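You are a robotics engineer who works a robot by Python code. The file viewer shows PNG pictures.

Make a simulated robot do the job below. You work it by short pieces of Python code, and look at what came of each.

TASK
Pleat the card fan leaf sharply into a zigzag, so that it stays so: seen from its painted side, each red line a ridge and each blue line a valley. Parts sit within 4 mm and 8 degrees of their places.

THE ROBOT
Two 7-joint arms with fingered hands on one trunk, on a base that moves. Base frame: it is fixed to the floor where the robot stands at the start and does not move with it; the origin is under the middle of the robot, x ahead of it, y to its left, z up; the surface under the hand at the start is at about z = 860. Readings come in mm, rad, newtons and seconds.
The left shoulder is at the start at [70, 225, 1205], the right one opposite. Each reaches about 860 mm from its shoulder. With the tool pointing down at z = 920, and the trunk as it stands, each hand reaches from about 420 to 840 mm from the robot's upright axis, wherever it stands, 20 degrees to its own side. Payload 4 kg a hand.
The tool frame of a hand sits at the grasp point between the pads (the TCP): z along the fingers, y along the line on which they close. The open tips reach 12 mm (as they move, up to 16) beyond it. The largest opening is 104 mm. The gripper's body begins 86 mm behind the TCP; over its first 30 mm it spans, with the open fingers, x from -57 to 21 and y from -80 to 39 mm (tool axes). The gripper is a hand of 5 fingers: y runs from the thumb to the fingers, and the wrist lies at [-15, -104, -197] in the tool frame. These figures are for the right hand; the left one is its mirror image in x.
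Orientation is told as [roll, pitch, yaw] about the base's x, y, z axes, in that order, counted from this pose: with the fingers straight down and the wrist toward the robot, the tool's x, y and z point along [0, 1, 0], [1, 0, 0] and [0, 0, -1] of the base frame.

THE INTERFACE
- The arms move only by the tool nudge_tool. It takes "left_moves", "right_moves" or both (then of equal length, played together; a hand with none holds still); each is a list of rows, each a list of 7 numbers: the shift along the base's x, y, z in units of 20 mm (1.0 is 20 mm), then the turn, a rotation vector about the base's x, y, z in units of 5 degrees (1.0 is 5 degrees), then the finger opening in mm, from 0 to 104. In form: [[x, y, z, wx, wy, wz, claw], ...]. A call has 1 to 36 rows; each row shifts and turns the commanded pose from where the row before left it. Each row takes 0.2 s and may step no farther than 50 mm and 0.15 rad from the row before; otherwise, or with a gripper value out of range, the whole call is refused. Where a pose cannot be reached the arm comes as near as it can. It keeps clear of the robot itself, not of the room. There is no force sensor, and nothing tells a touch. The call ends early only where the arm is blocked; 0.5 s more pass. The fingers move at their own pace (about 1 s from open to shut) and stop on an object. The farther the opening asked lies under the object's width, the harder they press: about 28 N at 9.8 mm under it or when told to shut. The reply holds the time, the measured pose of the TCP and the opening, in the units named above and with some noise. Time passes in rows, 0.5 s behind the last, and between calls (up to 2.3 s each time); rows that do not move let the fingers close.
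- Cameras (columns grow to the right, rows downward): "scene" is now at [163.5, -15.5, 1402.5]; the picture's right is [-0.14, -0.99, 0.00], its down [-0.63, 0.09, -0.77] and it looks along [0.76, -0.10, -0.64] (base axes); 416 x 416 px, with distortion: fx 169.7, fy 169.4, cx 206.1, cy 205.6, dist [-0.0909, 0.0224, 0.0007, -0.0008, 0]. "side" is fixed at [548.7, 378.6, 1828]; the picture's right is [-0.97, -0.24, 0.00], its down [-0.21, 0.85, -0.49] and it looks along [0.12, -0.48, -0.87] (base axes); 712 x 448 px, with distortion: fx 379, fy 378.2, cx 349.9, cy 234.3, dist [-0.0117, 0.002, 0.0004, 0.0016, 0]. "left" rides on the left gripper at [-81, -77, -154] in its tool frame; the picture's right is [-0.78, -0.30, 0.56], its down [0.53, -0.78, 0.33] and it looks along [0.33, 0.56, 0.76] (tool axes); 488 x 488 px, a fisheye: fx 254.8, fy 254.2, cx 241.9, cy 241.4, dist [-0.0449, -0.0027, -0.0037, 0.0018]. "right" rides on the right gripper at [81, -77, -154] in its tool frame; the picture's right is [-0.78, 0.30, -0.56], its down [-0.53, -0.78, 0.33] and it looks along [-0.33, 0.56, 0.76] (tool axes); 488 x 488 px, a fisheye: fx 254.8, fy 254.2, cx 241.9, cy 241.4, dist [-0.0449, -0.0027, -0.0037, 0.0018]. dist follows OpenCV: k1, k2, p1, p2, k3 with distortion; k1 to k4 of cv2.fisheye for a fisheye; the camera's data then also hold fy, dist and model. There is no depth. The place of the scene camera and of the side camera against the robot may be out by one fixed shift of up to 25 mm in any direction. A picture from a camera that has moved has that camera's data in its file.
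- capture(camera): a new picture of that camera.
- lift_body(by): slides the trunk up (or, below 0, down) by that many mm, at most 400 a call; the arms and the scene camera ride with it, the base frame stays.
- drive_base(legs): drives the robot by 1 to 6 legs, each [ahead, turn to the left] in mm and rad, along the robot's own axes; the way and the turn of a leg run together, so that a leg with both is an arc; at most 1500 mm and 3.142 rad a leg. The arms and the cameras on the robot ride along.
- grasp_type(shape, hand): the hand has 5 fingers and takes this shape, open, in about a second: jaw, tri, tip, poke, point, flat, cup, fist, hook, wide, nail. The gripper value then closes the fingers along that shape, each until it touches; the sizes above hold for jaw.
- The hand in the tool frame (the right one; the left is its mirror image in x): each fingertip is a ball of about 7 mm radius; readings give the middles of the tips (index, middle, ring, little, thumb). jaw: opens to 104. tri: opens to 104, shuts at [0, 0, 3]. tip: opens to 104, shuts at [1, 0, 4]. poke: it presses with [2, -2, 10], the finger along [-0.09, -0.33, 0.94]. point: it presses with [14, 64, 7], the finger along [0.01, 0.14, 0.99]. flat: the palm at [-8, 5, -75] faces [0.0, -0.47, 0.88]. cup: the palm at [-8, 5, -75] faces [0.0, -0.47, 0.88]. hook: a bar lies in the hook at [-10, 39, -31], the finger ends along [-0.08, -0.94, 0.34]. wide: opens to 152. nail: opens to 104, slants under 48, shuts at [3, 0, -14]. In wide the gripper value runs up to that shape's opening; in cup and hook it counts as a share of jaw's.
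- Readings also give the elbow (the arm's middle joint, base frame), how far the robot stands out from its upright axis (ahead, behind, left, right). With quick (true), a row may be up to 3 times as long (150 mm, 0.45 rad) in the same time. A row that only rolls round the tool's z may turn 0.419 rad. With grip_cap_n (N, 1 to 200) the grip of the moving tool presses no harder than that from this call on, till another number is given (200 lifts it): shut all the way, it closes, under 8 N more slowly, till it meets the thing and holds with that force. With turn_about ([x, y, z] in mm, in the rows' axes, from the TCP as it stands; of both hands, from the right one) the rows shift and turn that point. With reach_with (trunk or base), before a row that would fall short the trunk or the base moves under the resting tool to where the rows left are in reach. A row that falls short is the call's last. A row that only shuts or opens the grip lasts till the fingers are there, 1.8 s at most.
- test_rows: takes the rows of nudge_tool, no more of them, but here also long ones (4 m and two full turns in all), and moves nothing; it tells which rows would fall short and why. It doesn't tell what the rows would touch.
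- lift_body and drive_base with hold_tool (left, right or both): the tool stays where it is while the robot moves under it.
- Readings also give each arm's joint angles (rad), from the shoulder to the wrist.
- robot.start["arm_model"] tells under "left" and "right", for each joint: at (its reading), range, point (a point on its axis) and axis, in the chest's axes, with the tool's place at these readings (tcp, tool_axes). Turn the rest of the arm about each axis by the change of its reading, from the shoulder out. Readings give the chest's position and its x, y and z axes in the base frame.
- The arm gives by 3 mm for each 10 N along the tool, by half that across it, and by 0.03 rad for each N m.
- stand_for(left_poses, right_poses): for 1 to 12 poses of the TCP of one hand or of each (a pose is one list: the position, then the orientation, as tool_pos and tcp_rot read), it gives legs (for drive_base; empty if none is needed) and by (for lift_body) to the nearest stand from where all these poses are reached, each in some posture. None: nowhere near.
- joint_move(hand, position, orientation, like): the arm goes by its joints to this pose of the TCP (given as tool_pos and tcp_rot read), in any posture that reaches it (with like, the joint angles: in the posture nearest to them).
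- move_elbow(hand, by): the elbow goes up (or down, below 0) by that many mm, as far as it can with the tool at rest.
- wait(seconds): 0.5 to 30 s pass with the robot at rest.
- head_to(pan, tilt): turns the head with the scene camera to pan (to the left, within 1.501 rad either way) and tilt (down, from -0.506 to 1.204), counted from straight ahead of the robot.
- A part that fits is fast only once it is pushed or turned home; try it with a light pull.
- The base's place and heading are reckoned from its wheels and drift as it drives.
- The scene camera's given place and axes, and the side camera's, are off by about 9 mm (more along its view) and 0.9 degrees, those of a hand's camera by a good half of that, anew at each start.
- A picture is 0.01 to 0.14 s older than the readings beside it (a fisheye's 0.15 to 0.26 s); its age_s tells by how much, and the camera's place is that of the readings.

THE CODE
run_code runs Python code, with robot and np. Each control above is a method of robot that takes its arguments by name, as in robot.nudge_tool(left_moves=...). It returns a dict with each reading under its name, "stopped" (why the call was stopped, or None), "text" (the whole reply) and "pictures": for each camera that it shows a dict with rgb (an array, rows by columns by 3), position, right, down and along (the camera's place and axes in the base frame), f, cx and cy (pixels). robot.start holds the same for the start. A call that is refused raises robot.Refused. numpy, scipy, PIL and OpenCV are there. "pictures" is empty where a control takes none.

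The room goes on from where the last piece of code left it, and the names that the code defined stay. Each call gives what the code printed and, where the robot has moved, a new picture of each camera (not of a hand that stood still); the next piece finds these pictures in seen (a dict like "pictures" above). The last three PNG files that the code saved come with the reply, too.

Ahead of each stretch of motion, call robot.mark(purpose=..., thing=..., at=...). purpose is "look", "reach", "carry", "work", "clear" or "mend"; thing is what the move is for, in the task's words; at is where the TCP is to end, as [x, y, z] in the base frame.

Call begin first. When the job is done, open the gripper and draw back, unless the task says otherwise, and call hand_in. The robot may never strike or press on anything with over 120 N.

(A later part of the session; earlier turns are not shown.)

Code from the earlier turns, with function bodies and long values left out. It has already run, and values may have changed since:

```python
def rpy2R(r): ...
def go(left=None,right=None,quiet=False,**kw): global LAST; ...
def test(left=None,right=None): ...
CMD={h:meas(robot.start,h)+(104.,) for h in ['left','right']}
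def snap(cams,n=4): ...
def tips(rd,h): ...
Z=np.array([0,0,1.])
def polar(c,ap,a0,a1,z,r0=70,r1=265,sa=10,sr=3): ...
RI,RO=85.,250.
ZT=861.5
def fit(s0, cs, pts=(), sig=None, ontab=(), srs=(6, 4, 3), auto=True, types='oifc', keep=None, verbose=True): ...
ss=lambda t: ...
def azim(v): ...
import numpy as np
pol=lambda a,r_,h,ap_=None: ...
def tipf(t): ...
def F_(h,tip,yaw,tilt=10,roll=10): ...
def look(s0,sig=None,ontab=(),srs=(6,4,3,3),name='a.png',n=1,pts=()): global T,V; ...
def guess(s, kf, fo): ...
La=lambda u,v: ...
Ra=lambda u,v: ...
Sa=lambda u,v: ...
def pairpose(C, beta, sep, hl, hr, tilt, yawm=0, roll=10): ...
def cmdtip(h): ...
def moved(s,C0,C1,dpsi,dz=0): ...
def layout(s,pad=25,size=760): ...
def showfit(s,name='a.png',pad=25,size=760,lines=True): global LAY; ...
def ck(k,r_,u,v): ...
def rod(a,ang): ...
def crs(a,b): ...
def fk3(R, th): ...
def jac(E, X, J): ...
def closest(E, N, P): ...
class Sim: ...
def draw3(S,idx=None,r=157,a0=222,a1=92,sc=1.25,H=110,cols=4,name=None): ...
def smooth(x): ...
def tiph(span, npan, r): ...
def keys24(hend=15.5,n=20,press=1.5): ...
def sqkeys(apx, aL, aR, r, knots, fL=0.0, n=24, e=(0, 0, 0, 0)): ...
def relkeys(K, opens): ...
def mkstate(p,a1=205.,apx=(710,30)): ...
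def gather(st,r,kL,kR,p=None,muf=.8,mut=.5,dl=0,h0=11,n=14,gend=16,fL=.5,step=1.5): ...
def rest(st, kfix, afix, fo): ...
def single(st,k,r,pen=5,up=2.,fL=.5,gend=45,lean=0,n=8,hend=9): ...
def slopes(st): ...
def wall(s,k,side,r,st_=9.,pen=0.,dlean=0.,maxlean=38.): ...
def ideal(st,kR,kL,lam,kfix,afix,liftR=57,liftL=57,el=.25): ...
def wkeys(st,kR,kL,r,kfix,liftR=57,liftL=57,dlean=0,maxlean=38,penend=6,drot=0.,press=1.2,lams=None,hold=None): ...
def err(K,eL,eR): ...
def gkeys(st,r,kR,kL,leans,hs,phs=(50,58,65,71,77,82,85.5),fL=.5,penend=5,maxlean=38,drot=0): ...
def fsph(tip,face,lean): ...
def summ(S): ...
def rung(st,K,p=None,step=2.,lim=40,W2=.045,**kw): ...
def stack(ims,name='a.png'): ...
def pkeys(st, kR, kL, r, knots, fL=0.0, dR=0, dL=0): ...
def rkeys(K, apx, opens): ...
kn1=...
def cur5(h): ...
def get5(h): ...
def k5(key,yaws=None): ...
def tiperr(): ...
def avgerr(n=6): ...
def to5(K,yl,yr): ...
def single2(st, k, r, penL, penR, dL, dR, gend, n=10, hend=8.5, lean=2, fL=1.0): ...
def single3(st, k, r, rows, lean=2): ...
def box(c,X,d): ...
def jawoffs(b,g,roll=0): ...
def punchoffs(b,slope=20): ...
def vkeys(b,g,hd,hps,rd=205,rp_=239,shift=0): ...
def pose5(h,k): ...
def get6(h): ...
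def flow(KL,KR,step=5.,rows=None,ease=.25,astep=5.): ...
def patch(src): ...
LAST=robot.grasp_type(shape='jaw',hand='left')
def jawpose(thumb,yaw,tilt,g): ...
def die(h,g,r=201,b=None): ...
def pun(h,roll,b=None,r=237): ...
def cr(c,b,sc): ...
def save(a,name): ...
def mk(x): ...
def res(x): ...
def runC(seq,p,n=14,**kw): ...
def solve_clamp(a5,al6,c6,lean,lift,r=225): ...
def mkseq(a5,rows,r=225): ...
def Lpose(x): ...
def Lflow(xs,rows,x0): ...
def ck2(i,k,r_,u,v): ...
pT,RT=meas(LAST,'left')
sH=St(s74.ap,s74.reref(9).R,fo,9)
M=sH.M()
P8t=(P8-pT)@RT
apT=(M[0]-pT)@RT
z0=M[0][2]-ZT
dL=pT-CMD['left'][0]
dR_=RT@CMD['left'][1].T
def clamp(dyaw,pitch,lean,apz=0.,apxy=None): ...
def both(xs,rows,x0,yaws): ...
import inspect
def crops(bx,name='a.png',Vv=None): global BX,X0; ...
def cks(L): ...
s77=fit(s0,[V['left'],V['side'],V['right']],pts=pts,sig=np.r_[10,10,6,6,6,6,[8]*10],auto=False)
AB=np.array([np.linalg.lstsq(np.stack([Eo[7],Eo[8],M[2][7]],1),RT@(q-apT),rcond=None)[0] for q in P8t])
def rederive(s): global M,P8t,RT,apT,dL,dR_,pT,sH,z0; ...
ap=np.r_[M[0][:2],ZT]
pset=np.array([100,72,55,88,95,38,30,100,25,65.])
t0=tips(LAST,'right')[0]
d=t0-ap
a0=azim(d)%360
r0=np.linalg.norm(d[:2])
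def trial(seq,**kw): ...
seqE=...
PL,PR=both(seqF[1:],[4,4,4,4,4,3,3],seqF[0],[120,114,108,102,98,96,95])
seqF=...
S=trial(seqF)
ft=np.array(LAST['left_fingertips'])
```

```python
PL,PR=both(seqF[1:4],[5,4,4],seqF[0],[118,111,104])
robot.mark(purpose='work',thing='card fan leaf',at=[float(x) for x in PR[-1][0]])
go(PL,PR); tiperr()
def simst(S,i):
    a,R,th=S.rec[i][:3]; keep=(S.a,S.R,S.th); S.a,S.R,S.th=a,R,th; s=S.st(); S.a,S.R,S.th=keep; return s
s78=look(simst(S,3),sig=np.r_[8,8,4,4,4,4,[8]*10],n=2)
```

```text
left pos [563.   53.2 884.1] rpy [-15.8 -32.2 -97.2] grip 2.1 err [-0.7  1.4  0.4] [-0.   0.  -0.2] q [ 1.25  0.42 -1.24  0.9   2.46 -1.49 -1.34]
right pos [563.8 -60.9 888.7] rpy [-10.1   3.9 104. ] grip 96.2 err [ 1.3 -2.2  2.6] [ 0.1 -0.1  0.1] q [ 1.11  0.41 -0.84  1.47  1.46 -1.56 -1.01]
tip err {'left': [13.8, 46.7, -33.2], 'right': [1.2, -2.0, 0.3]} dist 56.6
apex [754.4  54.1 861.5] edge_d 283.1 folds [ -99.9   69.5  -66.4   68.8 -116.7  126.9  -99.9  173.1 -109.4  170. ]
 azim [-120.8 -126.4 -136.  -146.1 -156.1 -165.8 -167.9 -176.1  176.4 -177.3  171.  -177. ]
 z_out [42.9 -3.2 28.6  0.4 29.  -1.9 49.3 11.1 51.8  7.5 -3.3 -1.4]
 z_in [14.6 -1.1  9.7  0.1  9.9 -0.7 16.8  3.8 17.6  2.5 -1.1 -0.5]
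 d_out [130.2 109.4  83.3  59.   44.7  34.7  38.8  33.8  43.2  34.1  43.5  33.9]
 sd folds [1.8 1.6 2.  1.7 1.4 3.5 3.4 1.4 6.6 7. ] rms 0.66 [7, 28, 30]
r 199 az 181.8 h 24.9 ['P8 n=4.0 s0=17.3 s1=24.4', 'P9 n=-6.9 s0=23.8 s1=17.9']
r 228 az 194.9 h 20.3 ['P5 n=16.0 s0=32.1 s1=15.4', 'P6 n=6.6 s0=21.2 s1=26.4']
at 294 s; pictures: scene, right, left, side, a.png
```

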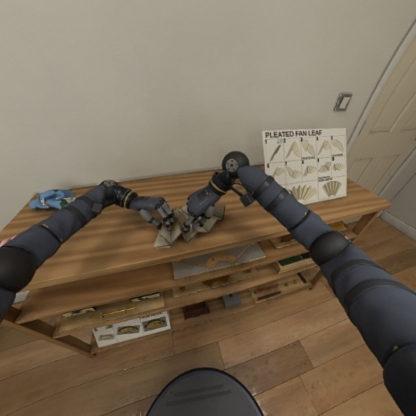

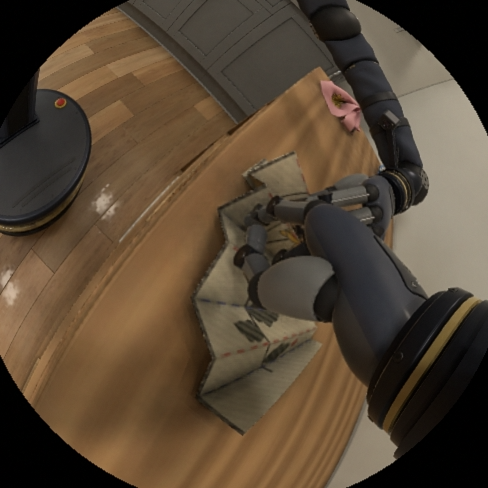

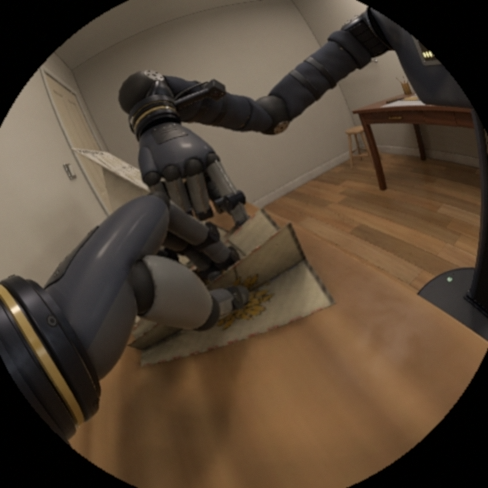

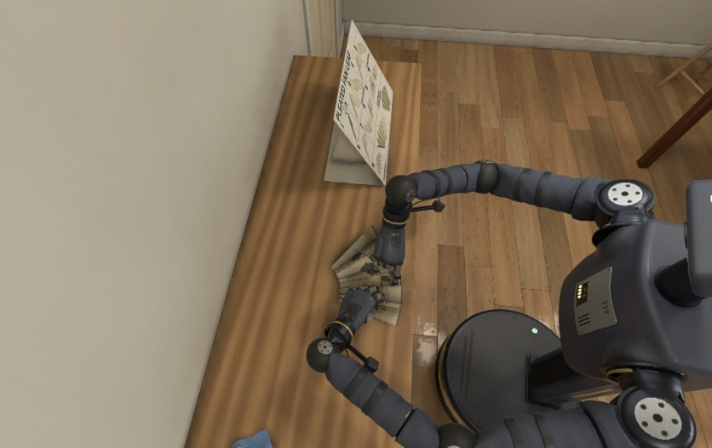

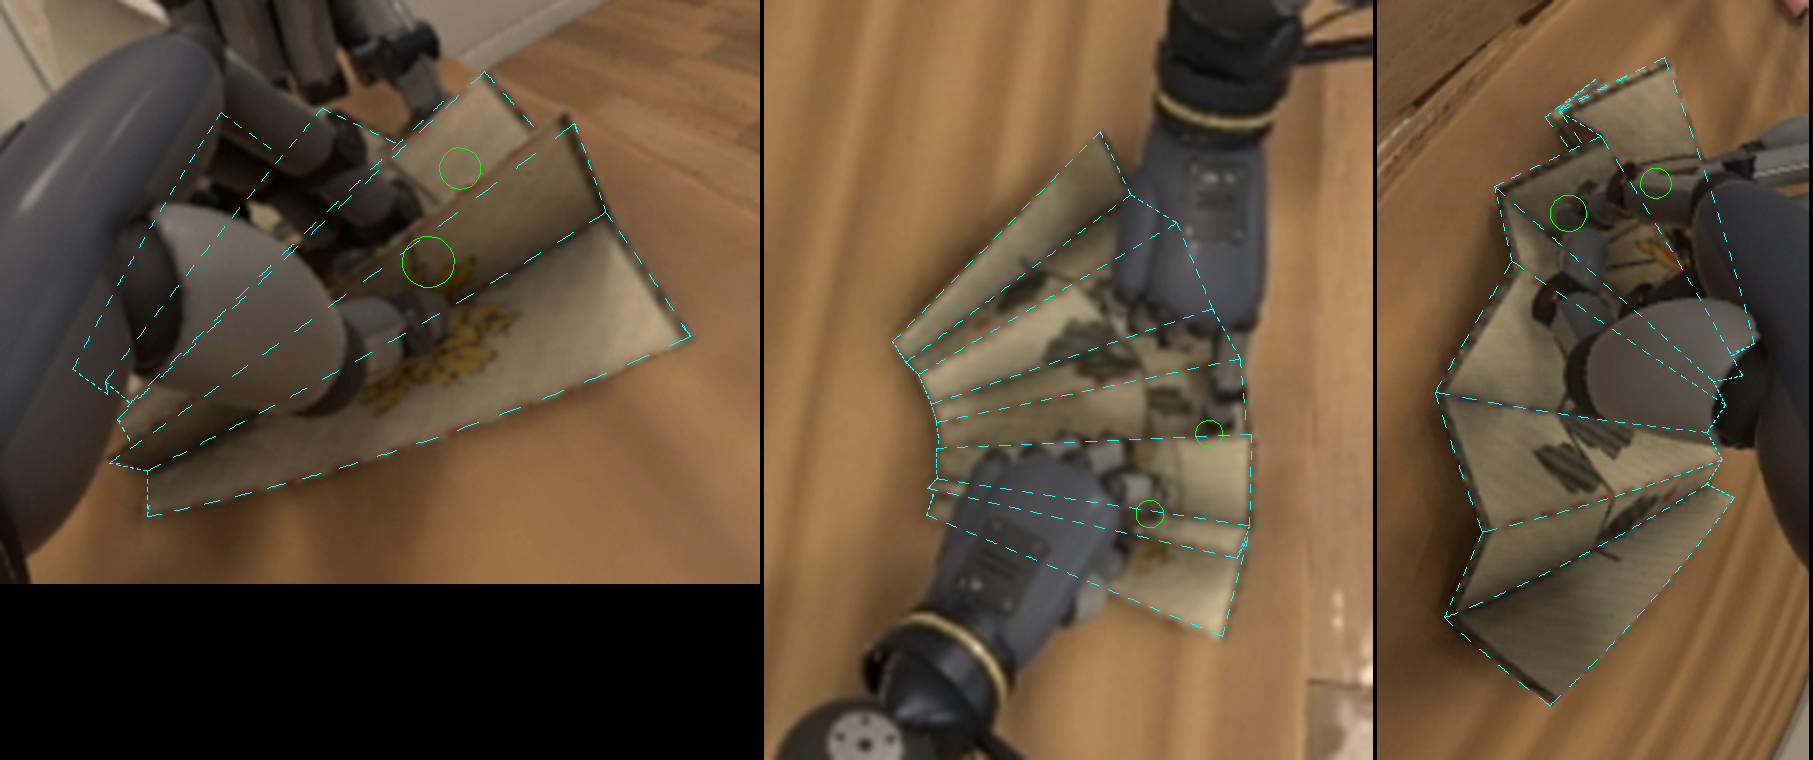

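```python
print(LAST['right_fingertips'], LAST['right_shape'], CMD['right'][2])
PL,PR=both(seqF[4:],[4,3,3,3],seqF[3],[99,96,95,95])
robot.mark(purpose='work',thing='card fan leaf',at=[float(x) for x in PR[-1][0]])
go(PL,PR); tiperr(); print(np.round(tips(LAST,'left')[:,2]-ZT,1))
s79=look(simst(S,7),sig=np.r_[8,8,4,4,4,4,[8]*10],n=2)
```

```text
[[14.3, 62.2, 0.2], [-9.5, -7.0, -56.6], [-24.6, -10.7, -63.3], [-36.9, -10.7, -66.5], [17.9, 30.1, -26.9]] point 0.0
left pos [563.9  54.2 881.8] rpy [-13. -41. -98.] grip 1.2 err [0.5 2.  2. ] [-0.1 -0.3  0. ] q [ 1.14  0.41 -1.08  0.87  2.46 -1.52 -1.42]
right pos [550.6 -41.4 893.9] rpy [-10.1   0.2  95.1] grip 0.0 err [ 0.5 -3.1  1.2] [-0.2 -0.2  0.1] q [ 1.08  0.43 -0.84  1.59  1.41 -1.46 -0.79]
tip err {'left': [17.4, 40.0, -38.6], 'right': [-0.2, -3.1, -1.1]} dist 41.6
[22.7 20.8 19.2 25.4 13.8]
apex [754.3  40.2 859.4] edge_d 281.1 folds [-107.1   73.9  -75.4   74.4 -114.8  156.3 -129.   177.1 -122.4  179.7]
 azim [-132.7 -137.4 -146.7 -156.5 -165.9 -175.6 -178.2  179.5  171.6  179.   167.1  179. ]
 z_out [52.6  4.8 37.7  7.2 39.8  8.7 59.2  8.3 47.6  6.7  1.8  6.4]
 z_in [16.5  0.3 11.4  1.1 12.2  1.6 18.7  1.5 14.8  0.9 -0.8  0.8]
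 d_out [93.5 76.5 58.7 40.9 36.3 31.8 40.  33.8 45.6 34.1 47.  34.1]
 sd folds [1.8 1.6 2.8 2.1 1.8 2.3 2.9 1.3 5.  3.9] rms 0.99 [6, 22, 24]
r 196 az 177.8 h 22.7 ['P7 n=8.8 s0=25.7 s1=15.2', 'P8 n=6.3 s0=16.4 s1=24.5', 'P9 n=-7.6 s0=24.2 s1=16.8']
r 227 az 185.4 h 29.9 ['P5 n=15.4 s0=30.7 s1=16.6', 'P6 n=8.6 s0=20.9 s1=26.5']
at 297 s; pictures: scene, right, left, side, a.png
```

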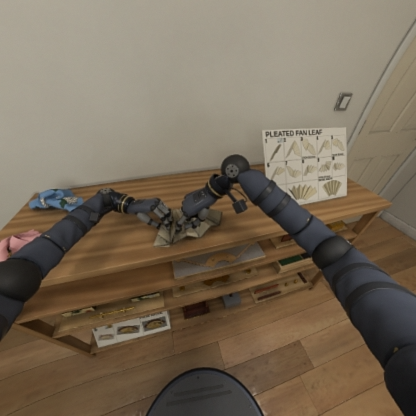

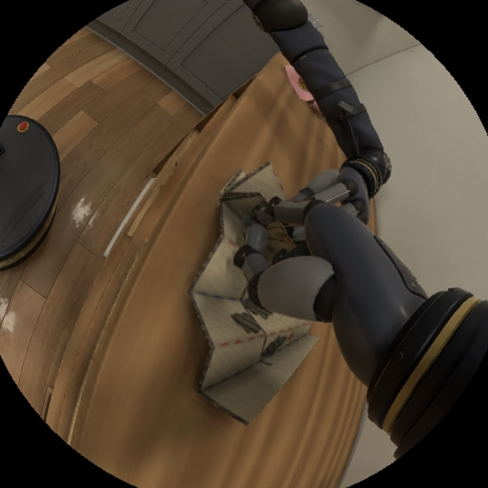

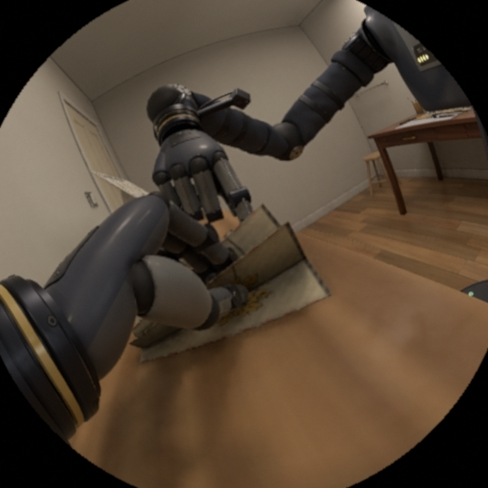

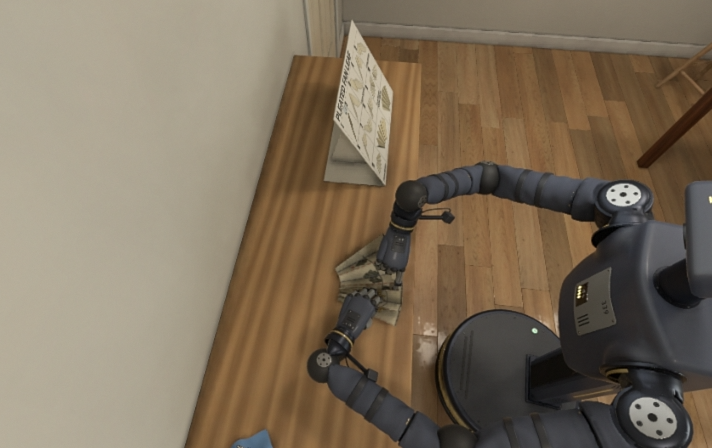

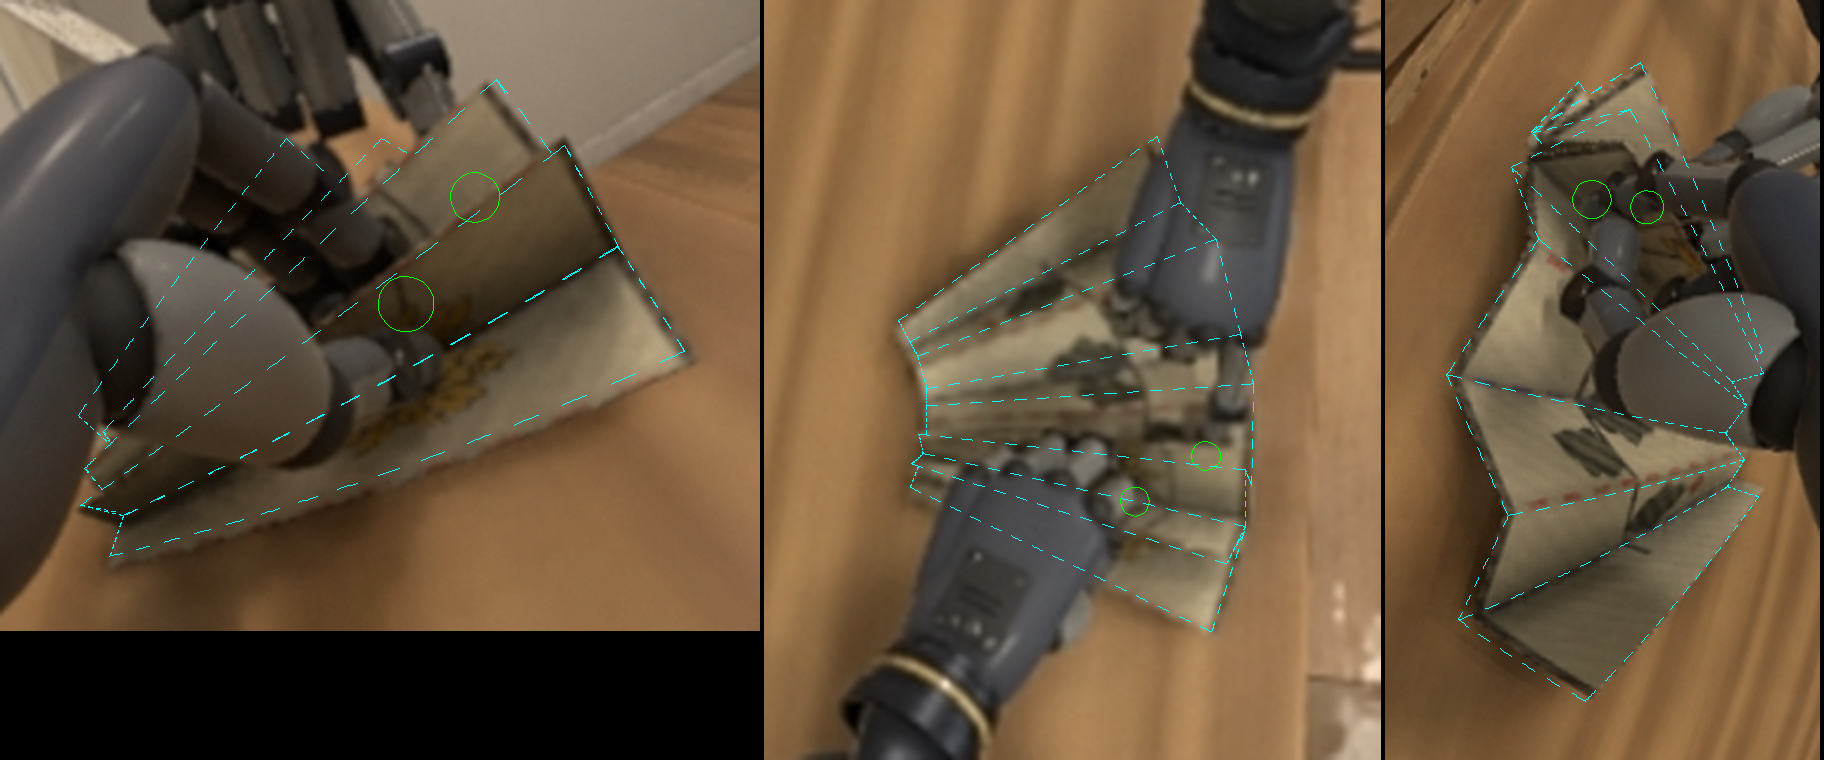

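```python
V=snap(['left','side','right'],6)
crops([('left',(120,195,340,370),3.2),('side',(325,225,415,335),6),('right',(180,150,330,430),3.6)])
```

```text
X0 [np.int64(0), np.int64(708), np.int64(1252)]
at 297 s; pictures: a.png
```

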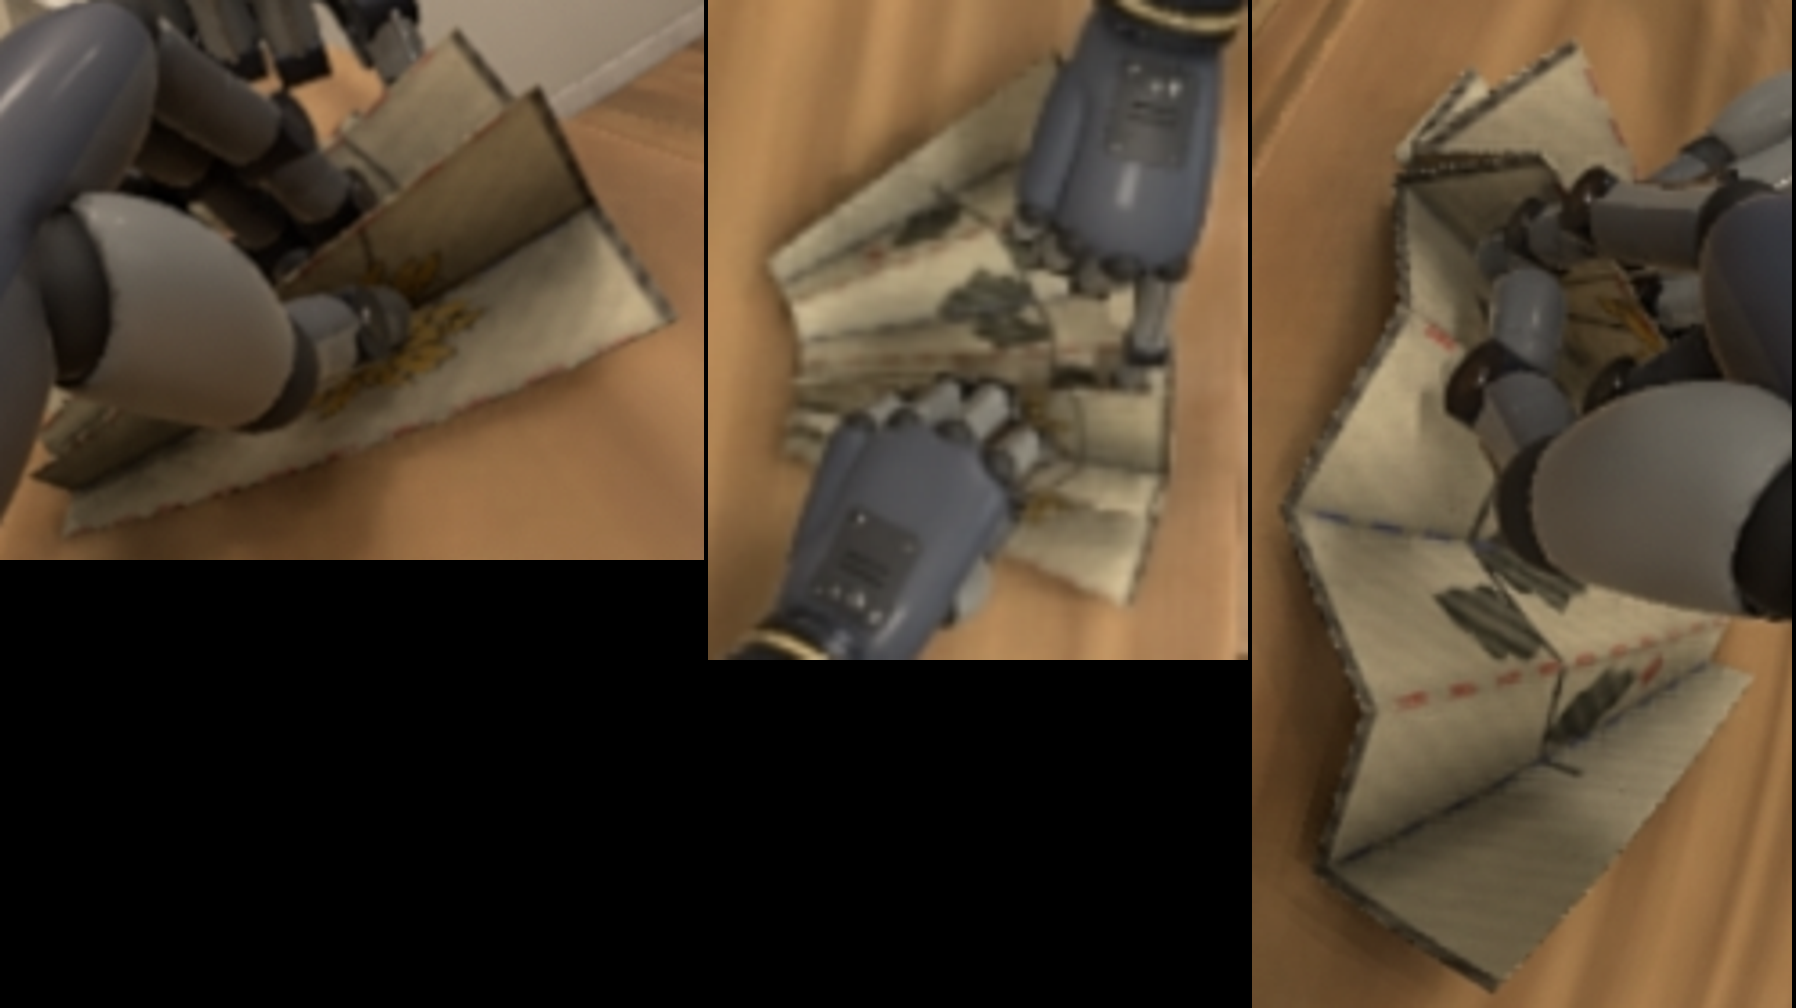

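```python
pts=cks([(6,RO,456,30),(8,RO,538,87),(9,RO,593,203),(10,RO,677,321),(10,RI,66,534),(9,RI,70,490),(8,RI,33,477),
(0,RI,768,263),(0,RO,1058,55),(10,RO,1130,606),(6,RO,1168,392),
(8,RO,1574,42),(10,RO,1471,70),(6,RO,1541,153),(5,RO,1396,183),(7,RO,1402,160),(4,RO,1403,312),(3,RO,1283,510),(2,RO,1366,712),(1,RO,1316,872),(0,RO,1494,993),(0,RI,1753,679),(1,RI,1711,662)])
s79=fit(s79,[V['left'],V['side'],V['right']],pts=pts,sig=np.r_[10,10,6,6,6,6,[12]*10],auto=False) ; s79.V=V
showfit(s79)
```

```text
apex [755.1  48.5 860.2] edge_d 283.1 folds [-101.3   69.2  -73.6   63.9 -127.9  169.6 -118.1  172.4 -114.9  179.7]
 azim [-130.6 -135.5 -145.3 -155.2 -164.6 -175.4 -173.1 -177.5  174.6 -178.7  169.4 -178.7]
 z_out [45.2 -2.4 27.5 -2.6 29.7  6.3 57.2  8.9 48.   4.8 -3.1  4.5]
 z_in [14.5 -1.7  8.5 -1.7  9.3  1.3 18.6  2.2 15.5  0.8 -1.9  0.7]
 d_out [100.   83.2  61.9  44.3  37.3  33.5  40.   34.3  44.3  34.7  45.6  34.7]
 sd folds [ 1.   1.   1.   1.1  0.7  0.8  1.   0.7  0.7 12. ] rms 0.98 [0, 0, 0]
 pt res [0.2 0.  0.6 0.7 0.6 1.7 0.9 0.6 1.5 0.2 0.  0.4 0.9 0.9 1.  2.8 0.2 0.4 0.2 0.7 0.3 0.9 0.4]
r 197 az 180.2 h 22.7 ['P7 n=13.0 s0=28.9 s1=12.1', 'P8 n=4.6 s0=17.1 s1=23.9', 'P9 n=-7.7 s0=23.1 s1=17.9']
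r 228 az 187.5 h 29.9 ['P6 n=6.6 s0=26.0 s1=21.8', 'P7 n=-10.4 s0=20.2 s1=27.5']
at 297 s; pictures: a.png
```

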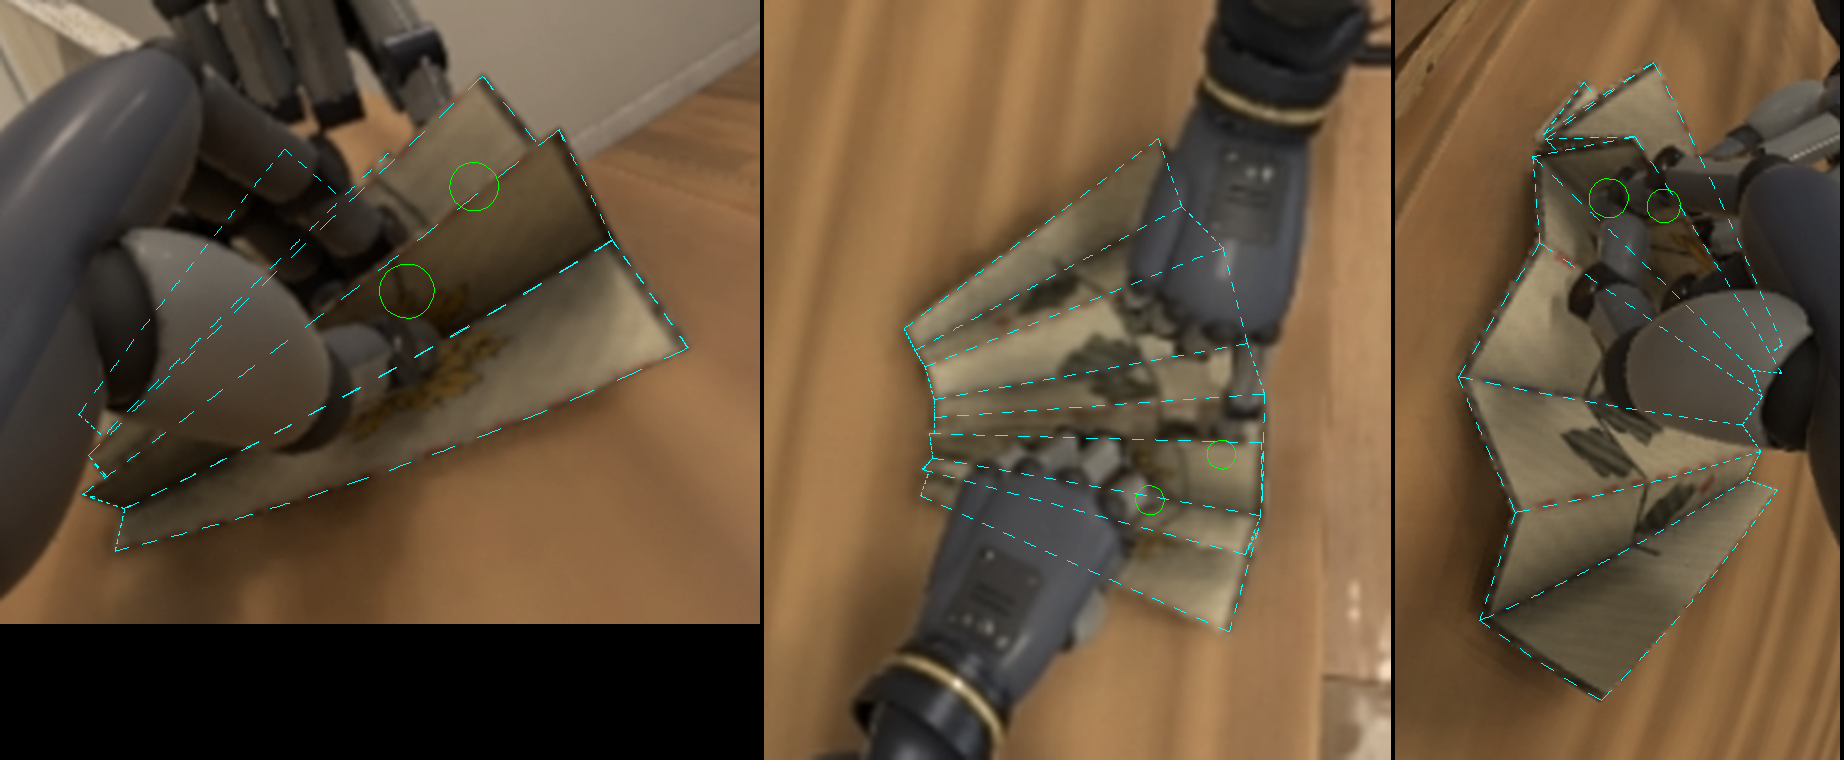

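```python
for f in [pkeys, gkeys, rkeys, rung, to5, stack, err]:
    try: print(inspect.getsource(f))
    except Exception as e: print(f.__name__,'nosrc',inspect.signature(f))
print(kn1); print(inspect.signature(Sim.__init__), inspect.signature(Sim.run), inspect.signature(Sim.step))
for pp in ([100,72,55,85,95,99,47,100,44,100],[100,72,55,85,95,99,64,100,55,100]):
    st=mkstate(np.array(pp,float)); Mm=st.M()
    print(np.round(st.fo), '\n az',np.round([azim(e)%360 for e in Mm[1]]),'\n z',np.round(Mm[0][2]-ZT+250*Mm[1][:,2]), 'apz',round(Mm[0][2]-ZT))
```

```text
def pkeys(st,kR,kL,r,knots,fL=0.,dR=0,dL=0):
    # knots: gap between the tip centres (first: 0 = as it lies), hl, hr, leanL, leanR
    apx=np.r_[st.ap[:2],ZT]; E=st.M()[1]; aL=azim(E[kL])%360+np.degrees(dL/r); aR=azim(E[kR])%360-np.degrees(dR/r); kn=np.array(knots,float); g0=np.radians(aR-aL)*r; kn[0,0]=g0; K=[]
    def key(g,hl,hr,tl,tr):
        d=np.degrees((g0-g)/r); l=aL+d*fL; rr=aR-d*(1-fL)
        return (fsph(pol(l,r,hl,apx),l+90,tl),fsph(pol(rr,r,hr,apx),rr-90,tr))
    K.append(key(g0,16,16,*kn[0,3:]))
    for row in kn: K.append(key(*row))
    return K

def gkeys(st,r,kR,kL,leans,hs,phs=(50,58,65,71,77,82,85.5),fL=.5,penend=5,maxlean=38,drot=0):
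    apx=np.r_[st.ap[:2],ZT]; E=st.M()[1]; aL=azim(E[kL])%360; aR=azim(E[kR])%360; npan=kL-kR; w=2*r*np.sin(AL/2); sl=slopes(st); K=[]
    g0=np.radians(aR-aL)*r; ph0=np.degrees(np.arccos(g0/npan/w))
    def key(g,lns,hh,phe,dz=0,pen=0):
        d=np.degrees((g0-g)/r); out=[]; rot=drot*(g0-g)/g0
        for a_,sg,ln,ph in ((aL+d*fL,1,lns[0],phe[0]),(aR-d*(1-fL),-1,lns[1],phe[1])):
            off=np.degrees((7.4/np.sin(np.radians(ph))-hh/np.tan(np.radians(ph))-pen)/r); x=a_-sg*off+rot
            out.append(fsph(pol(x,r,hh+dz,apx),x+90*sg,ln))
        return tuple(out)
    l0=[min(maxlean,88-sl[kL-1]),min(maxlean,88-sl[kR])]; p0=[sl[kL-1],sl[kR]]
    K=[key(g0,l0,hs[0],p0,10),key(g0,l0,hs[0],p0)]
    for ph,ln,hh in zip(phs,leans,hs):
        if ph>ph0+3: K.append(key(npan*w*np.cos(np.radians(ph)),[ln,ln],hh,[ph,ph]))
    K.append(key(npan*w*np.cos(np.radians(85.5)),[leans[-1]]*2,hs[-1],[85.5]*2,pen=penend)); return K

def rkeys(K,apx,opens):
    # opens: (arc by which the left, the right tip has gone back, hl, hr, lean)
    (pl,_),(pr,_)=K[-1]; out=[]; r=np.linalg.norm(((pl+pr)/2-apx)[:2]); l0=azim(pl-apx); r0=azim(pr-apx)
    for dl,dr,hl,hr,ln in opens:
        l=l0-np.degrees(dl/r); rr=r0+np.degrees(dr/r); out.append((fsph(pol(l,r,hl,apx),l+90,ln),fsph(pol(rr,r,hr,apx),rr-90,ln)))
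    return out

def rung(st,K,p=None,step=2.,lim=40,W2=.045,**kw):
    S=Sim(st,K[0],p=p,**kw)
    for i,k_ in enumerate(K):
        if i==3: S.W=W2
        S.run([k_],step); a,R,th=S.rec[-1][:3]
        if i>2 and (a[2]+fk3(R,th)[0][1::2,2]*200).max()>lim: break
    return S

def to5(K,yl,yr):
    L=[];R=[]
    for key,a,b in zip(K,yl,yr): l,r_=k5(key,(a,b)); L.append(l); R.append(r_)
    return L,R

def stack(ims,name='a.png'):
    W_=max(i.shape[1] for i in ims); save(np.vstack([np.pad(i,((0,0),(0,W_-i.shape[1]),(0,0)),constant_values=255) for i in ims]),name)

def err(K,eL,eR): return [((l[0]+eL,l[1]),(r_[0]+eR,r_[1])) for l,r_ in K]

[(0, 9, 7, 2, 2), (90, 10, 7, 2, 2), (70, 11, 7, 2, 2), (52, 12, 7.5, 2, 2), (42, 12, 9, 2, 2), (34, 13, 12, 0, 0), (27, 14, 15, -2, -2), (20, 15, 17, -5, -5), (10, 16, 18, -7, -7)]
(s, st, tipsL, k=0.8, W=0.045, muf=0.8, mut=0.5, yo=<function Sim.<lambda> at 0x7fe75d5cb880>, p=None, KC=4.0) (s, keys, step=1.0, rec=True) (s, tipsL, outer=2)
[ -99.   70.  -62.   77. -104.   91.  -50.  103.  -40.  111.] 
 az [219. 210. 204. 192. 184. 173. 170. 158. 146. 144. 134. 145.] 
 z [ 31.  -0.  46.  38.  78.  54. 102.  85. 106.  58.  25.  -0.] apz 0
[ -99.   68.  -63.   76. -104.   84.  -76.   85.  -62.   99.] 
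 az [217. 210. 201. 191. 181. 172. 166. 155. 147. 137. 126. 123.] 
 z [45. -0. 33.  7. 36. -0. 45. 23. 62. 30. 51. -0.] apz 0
at 297 s; pictures: none, as the robot has not moved
```

```python
far=(np.array([0,0,2000.]),np.zeros((7,3)))
pnow=np.array([100,72,55,85,95,98,47,100,44,100.])
ap=np.r_[s79.ap[:2],ZT]
ims=[]
for mode in ('free','pin5','pin7'):
    if mode=='free': KK=[(far,far)]*30
    S_=None
    # first: right finger retreats with the clamp still shut
    seqR=[seqF[-1],(5,-2,-14,1.5,192,224,24,-4),(5,-2,-8,1.5,198,224,14,0),(5,-2,-4,1.5,201,224,9 if mode=='pin5' else 30,0)]
    if mode!='pin5': seqR+=[(5,-2,-4,1.5,201,226,60,0)]
    if mode=='pin7': seqR+=[(5,-2,-4,1.5,184.5,228,60,0),(5,-2,-4,1.5,184.5,228,14,0)]
    Mk=M; sk=sH
    sH=simst(S,7); S_=runC(seqR,pnow.copy()); sH=sk
    st=S_.st(); x=seqR[-1]; kr=fsph(pol(x[4],x[5],x[6],np.r_[M[0][:2],ZT]),x[4]-90,x[7])
    K0=(far,far if mode=='free' else kr)
    S2=Sim(st,K0,p=S_.p.copy())
    for i in range(40): S2.step(K0,1)
    S2.run([K0],1.)
    for nm,s_ in (('held',st),('rel',S2.st())):
        Mm=s_.M(); print(mode,nm,np.round(s_.fo).astype(int),'ap',np.round(Mm[0]-Z*ZT),'\n  az',np.round([azim(e)%360 for e in Mm[1]]).astype(int),'\n  z',np.round(Mm[0][2]-ZT+250*Mm[1][:,2]).astype(int))
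    print('  sets',np.round(S2.p))
```

```text
free held [ -99   71  -61   80 -102   89 -100  170 -102  173] ap [753.  43.  -0.] 
  az [243 236 227 217 206 199 191 182 176 180 168 180] 
  z [42  0 36 12 40  0 41  9 55  6  0  0]
free rel [ -99   68  -65   74 -109   82  -73   96  -54  109] ap [753.  43.  -0.] 
  az [252 246 237 226 216 207 203 191 184 175 163 165] 
  z [46  0 32  5 34  0 48 34 77 42 51  0]
  sets [100.  72.  55.  85.  95.  93.  62. 102.  51. 104.]
pin5 held [-100   68  -69   71  -86   83  -97  170 -102  173] ap [753.  43.   0.] 
  az [244 239 229 219 209 200 192 182 176 180 168 180] 
  z [47  0 30  1 31 -1 39  9 55  6  0  0]
pin5 rel [-100   66  -67   71  -94   76  -76   88  -57  106] ap [753.  43.   0.] 
  az [244 239 229 219 209 200 193 182 174 165 153 153] 
  z [47  0 29  2 31  0 43 24 66 35 52  0]
  sets [100.  72.  55.  85.  95.  89.  62.  97.  51. 104.]
pin7 held [ -99   75  -50   95  -84   22  -71  172 -103  174] ap [753.  43.   0.] 
  az [247 238 231 220 209 205 193 181 176 180 168 180] 
  z [36  0 43 24 48  0 14  8 54  5  0  0]
pin7 rel [-99  73 -54  89 -89  49 -81  84 -58 108] ap [753.  43.  -0.] 
  az [247 239 232 221 210 204 194 183 176 165 155 152] 
  z [39  0 41 20 46  0 24  5 49 25 51  0]
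  sets [100.  72.  55.  85.  95.  56.  62.  94.  51. 104.]
at 297 s; pictures: none, as the robot has not moved
```

```python
ap=np.r_[M[0][:2],ZT]
x1=(5,-2,-19,1.5,184.2,224,31,-3)
PL,PR=both([x1],[4],seqF[-1],[95])
robot.mark(purpose='work',thing='card fan leaf',at=[float(x) for x in PR[-1][0]])
go(PL,PR); tiperr(); robot.wait(seconds=3)
s80=look(s79,sig=np.r_[4,4,2,3,3,3,[4]*4,10,6,14,4,6,3],n=2)
```

```text
left pos [562.3  55.  880.7] rpy [-13.2 -42.2 -97.9] grip 1.8 err [-1.   2.4  1.2] [-0.2  0.1  0. ] q [ 1.13  0.41 -1.07  0.86  2.47 -1.53 -1.43]
right pos [550.8 -32.9 901.2] rpy [-10.1   4.9  95.4] grip 0.0 err [ 1.5 -3.3  3. ] [ 0.1 -0.1  0.4] q [ 1.13  0.39 -0.88  1.58  1.37 -1.52 -0.74]
tip err {'left': [13.8, 41.3, -39.5], 'right': [1.7, -2.9, 0.6]} dist 34.6
apex [752.6  31.2 863.7] edge_d 278.3 folds [-107.4   70.5  -75.1   64.8 -126.4  160.4 -125.6  175.6 -118.4  181.2]
 azim [-136.2 -139.8 -149.6 -159.3 -168.7 -179.4 -177.3  176.7  171.6  175.9  164.   175.9]
 z_out [ 40.4  -9.4  20.5 -10.3  22.8  -0.3  50.9   5.7  52.7   4.2  11.    5.2]
 z_in [15.2 -1.7  8.4 -2.   9.2  1.4 18.8  3.4 19.4  2.9  5.2  3.2]
 d_out [79.  67.9 48.4 35.  29.6 30.2 34.  32.8 42.9 33.5 49.3 33.5]
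 sd folds [2.  2.4 2.3 3.2 3.1 2.7 3.1 2.3 5.5 1.7] rms 1.16 [4, 26, 17]
r 198 az 174.5 h 22.1 ['P7 n=15.1 s0=30.1 s1=11.1', 'P8 n=0.3 s0=18.8 s1=22.7', 'P9 n=-2.0 s0=22.6 s1=18.9']
r 223 az 181.0 h 31.6 ['P6 n=-4.0 s0=31.3 s1=15.2', 'P7 n=-1.3 s0=15.7 s1=30.9']
at 301 s; pictures: scene, right, side, a.png
```

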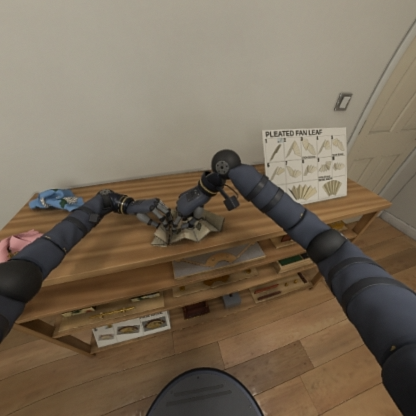

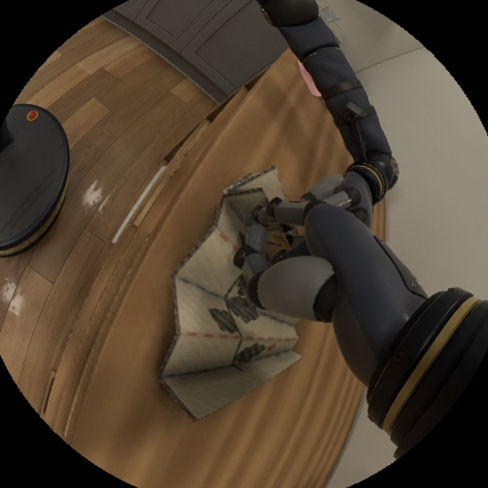

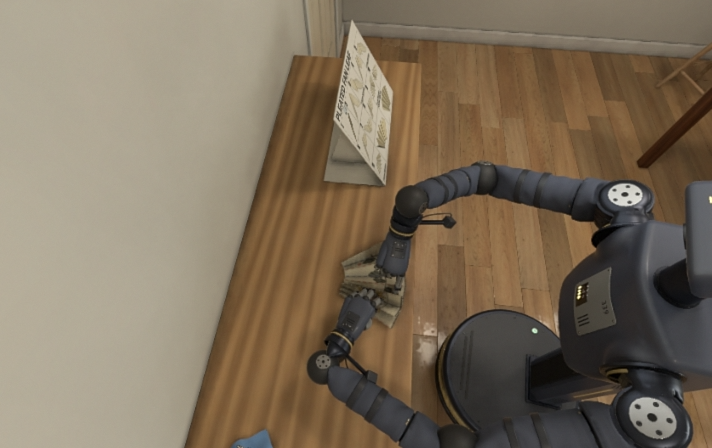

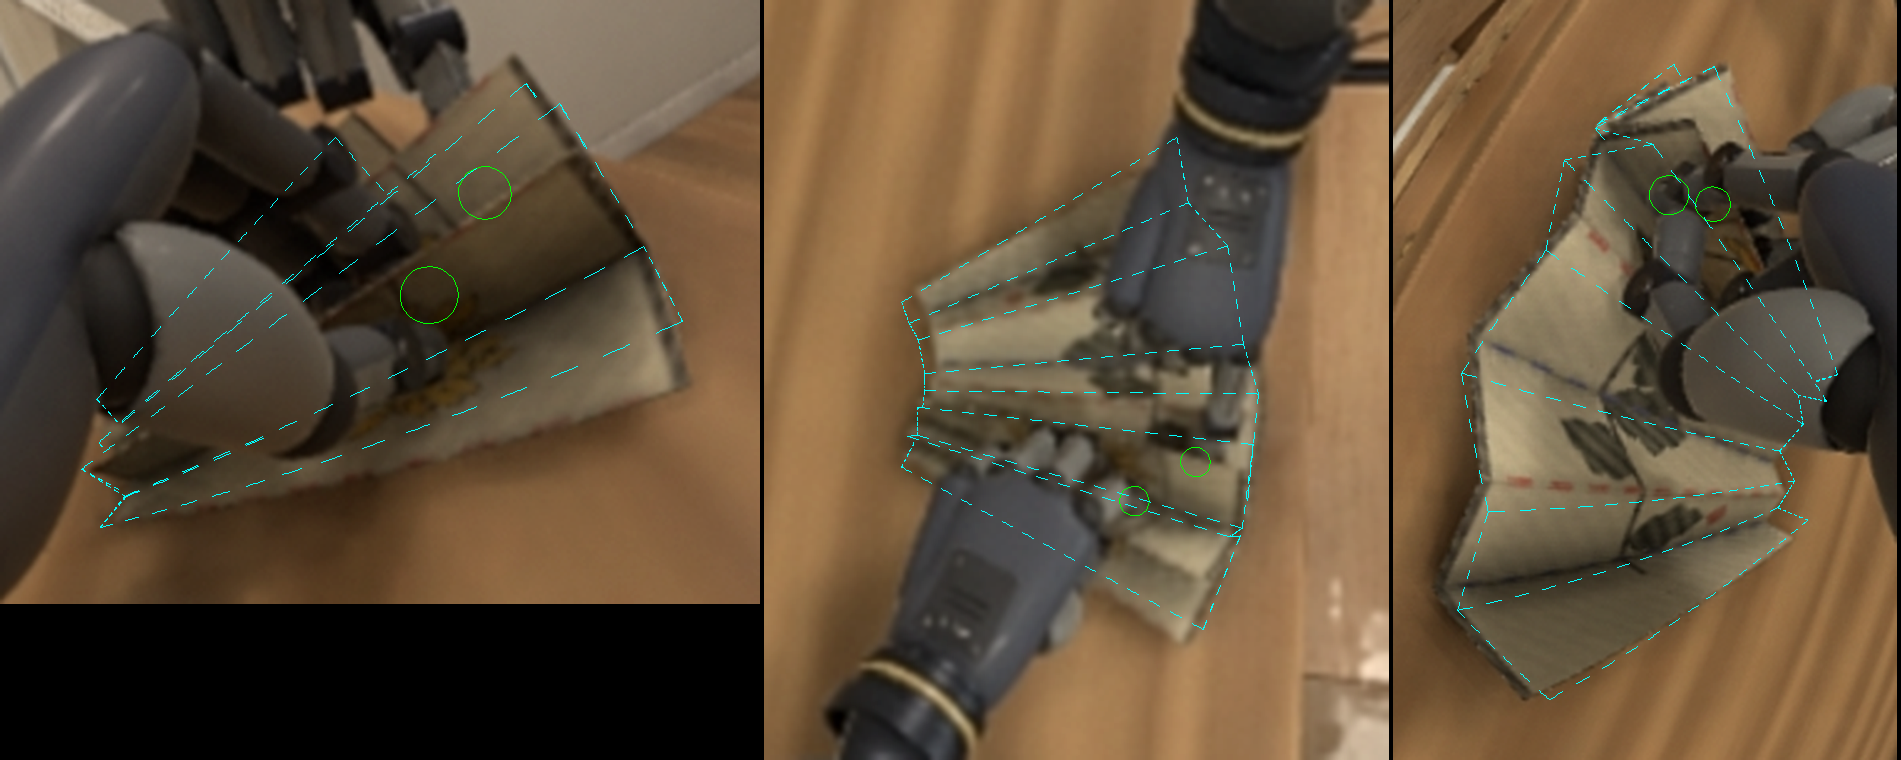

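```python
V=snap(['left','side','right'],6)
crops([('left',(120,195,340,370),3.2),('side',(325,225,415,335),6),('right',(150,150,320,430),3.6)])
```

```text
X0 [np.int64(0), np.int64(708), np.int64(1252)]
at 301 s; pictures: a.png
```

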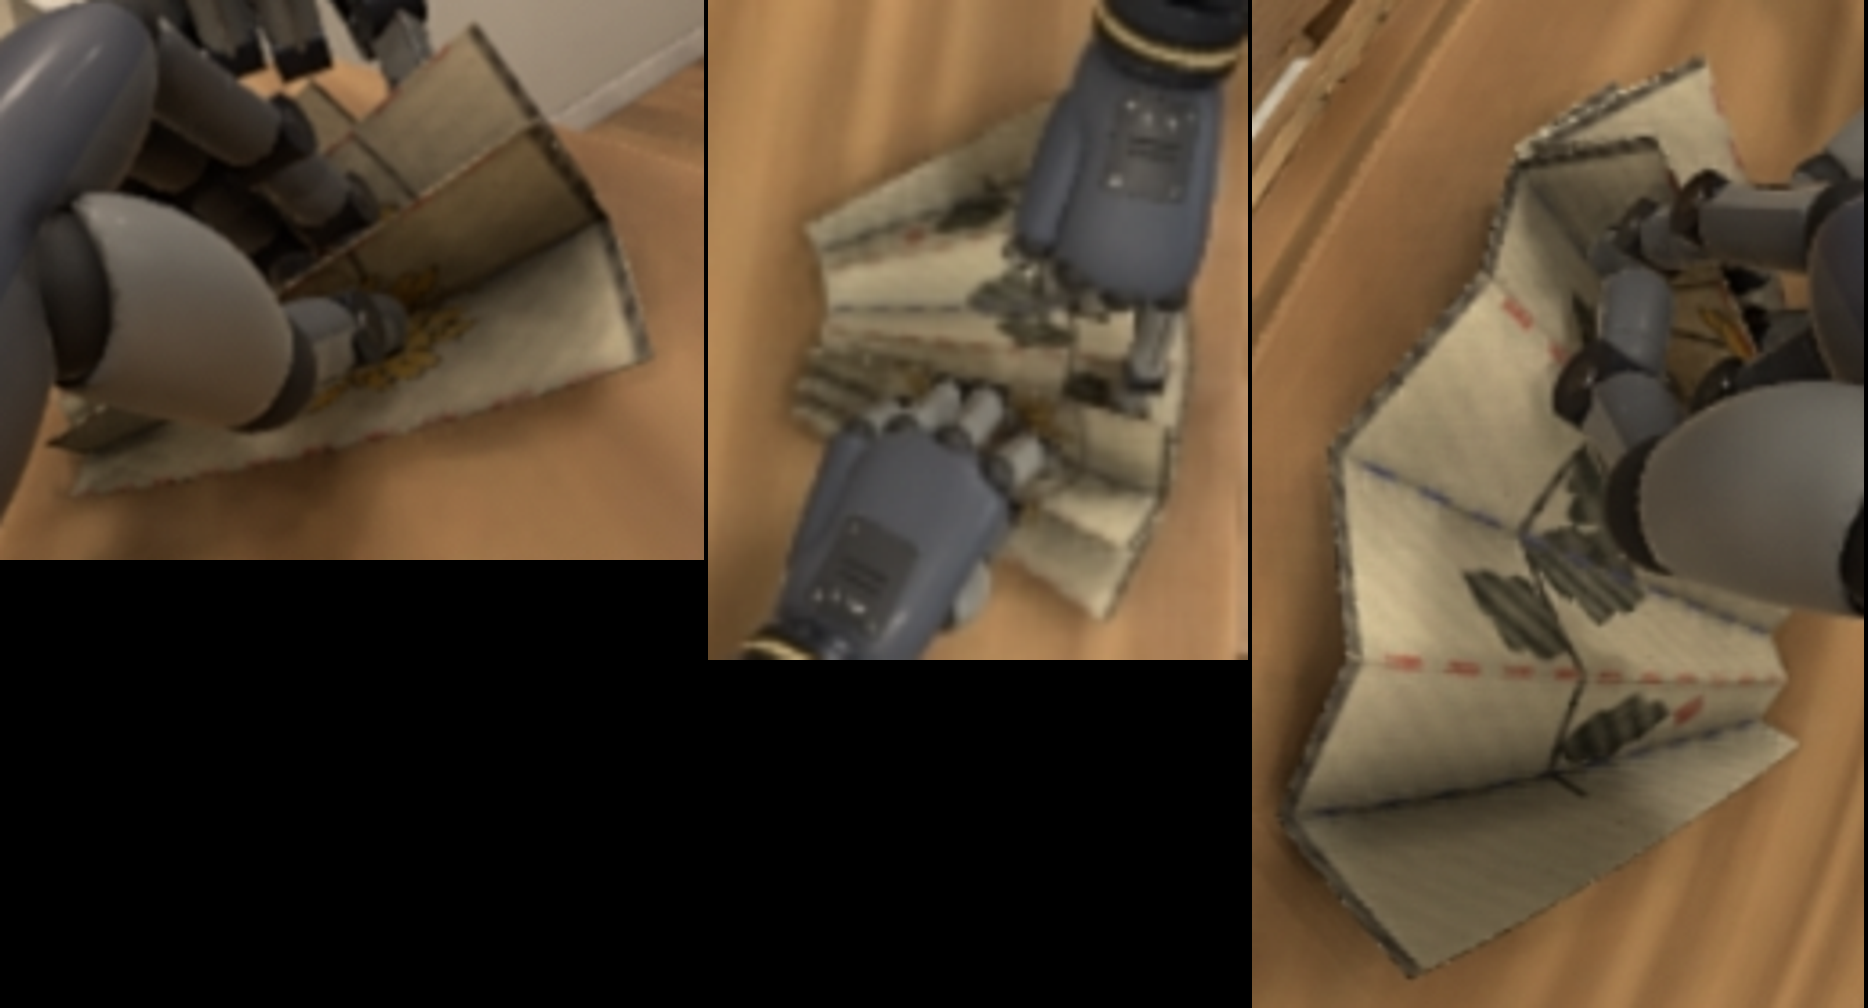

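```python
pts=cks([(6,RO,474,24),(8,RO,545,120),(9,RO,608,218),(10,RO,651,357),(10,RI,70,494),(9,RI,80,453),(8,RI,48,445),
(0,RI,806,224),(10,RO,1107,621),(6,RO,1170,430),
(8,RO,1703,56),(6,RO,1656,136),(5,RO,1515,163),(4,RO,1480,278),(3,RO,1329,450),(2,RO,1348,660),(1,RO,1281,822),(0,RO,1410,977),(0,RI,1799,743),(1,RI,1760,722),(2,RI,1786,680),(3,RI,1774,633)])
s80=fit(s79,[V['left'],V['side'],V['right']],pts=pts,sig=np.r_[20,20,6,10,10,10,[12]*9,3],auto=False) ; s80.V=V
showfit(s80)
```

```text
apex [752.2  17.4 861.8] edge_d 276.0 folds [-100.2   65.1  -70.2   62.7 -123.4  171.6 -117.4  172.5 -121.8  179.7]
 azim [-140.2 -145.2 -155.1 -165.4 -174.8  174.3  176.   172.6  163.8  171.5  159.6  171.5]
 z_out [44.3 -3.2 26.3 -1.  31.4  9.1 60.4 10.7 46.1  6.  -1.   5.7]
 z_in [15.3 -0.9  9.2 -0.1 10.9  3.3 20.8  3.9 15.9  2.3 -0.1  2.2]
 d_out [67.8 53.7 38.6 27.9 28.2 32.9 38.4 34.8 51.2 35.9 55.4 35.9]
 sd folds [0.9 1.2 1.2 1.3 0.8 0.9 1.2 0.8 0.8 3. ] rms 0.87 [0, 0, 0]
 pt res [0.8 2.5 0.1 0.4 0.6 2.6 1.5 0.7 0.1 1.  0.2 0.4 0.4 0.6 0.5 0.7 0.4 0.3 1.  0.6 0.4 0.8]
r 200 az 170.5 h 22.1 ['P6 n=-15.1 s0=12.8 s1=28.8', 'P7 n=10.7 s0=30.7 s1=11.0', 'P8 n=4.8 s0=14.6 s1=27.1', 'P9 n=-8.3 s0=26.3 s1=15.4']
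r 223 az 177.4 h 31.6 ['P6 n=8.5 s0=24.8 s1=21.7', 'P7 n=-11.5 s0=20.3 s1=26.2']
at 301 s; pictures: a.png
```

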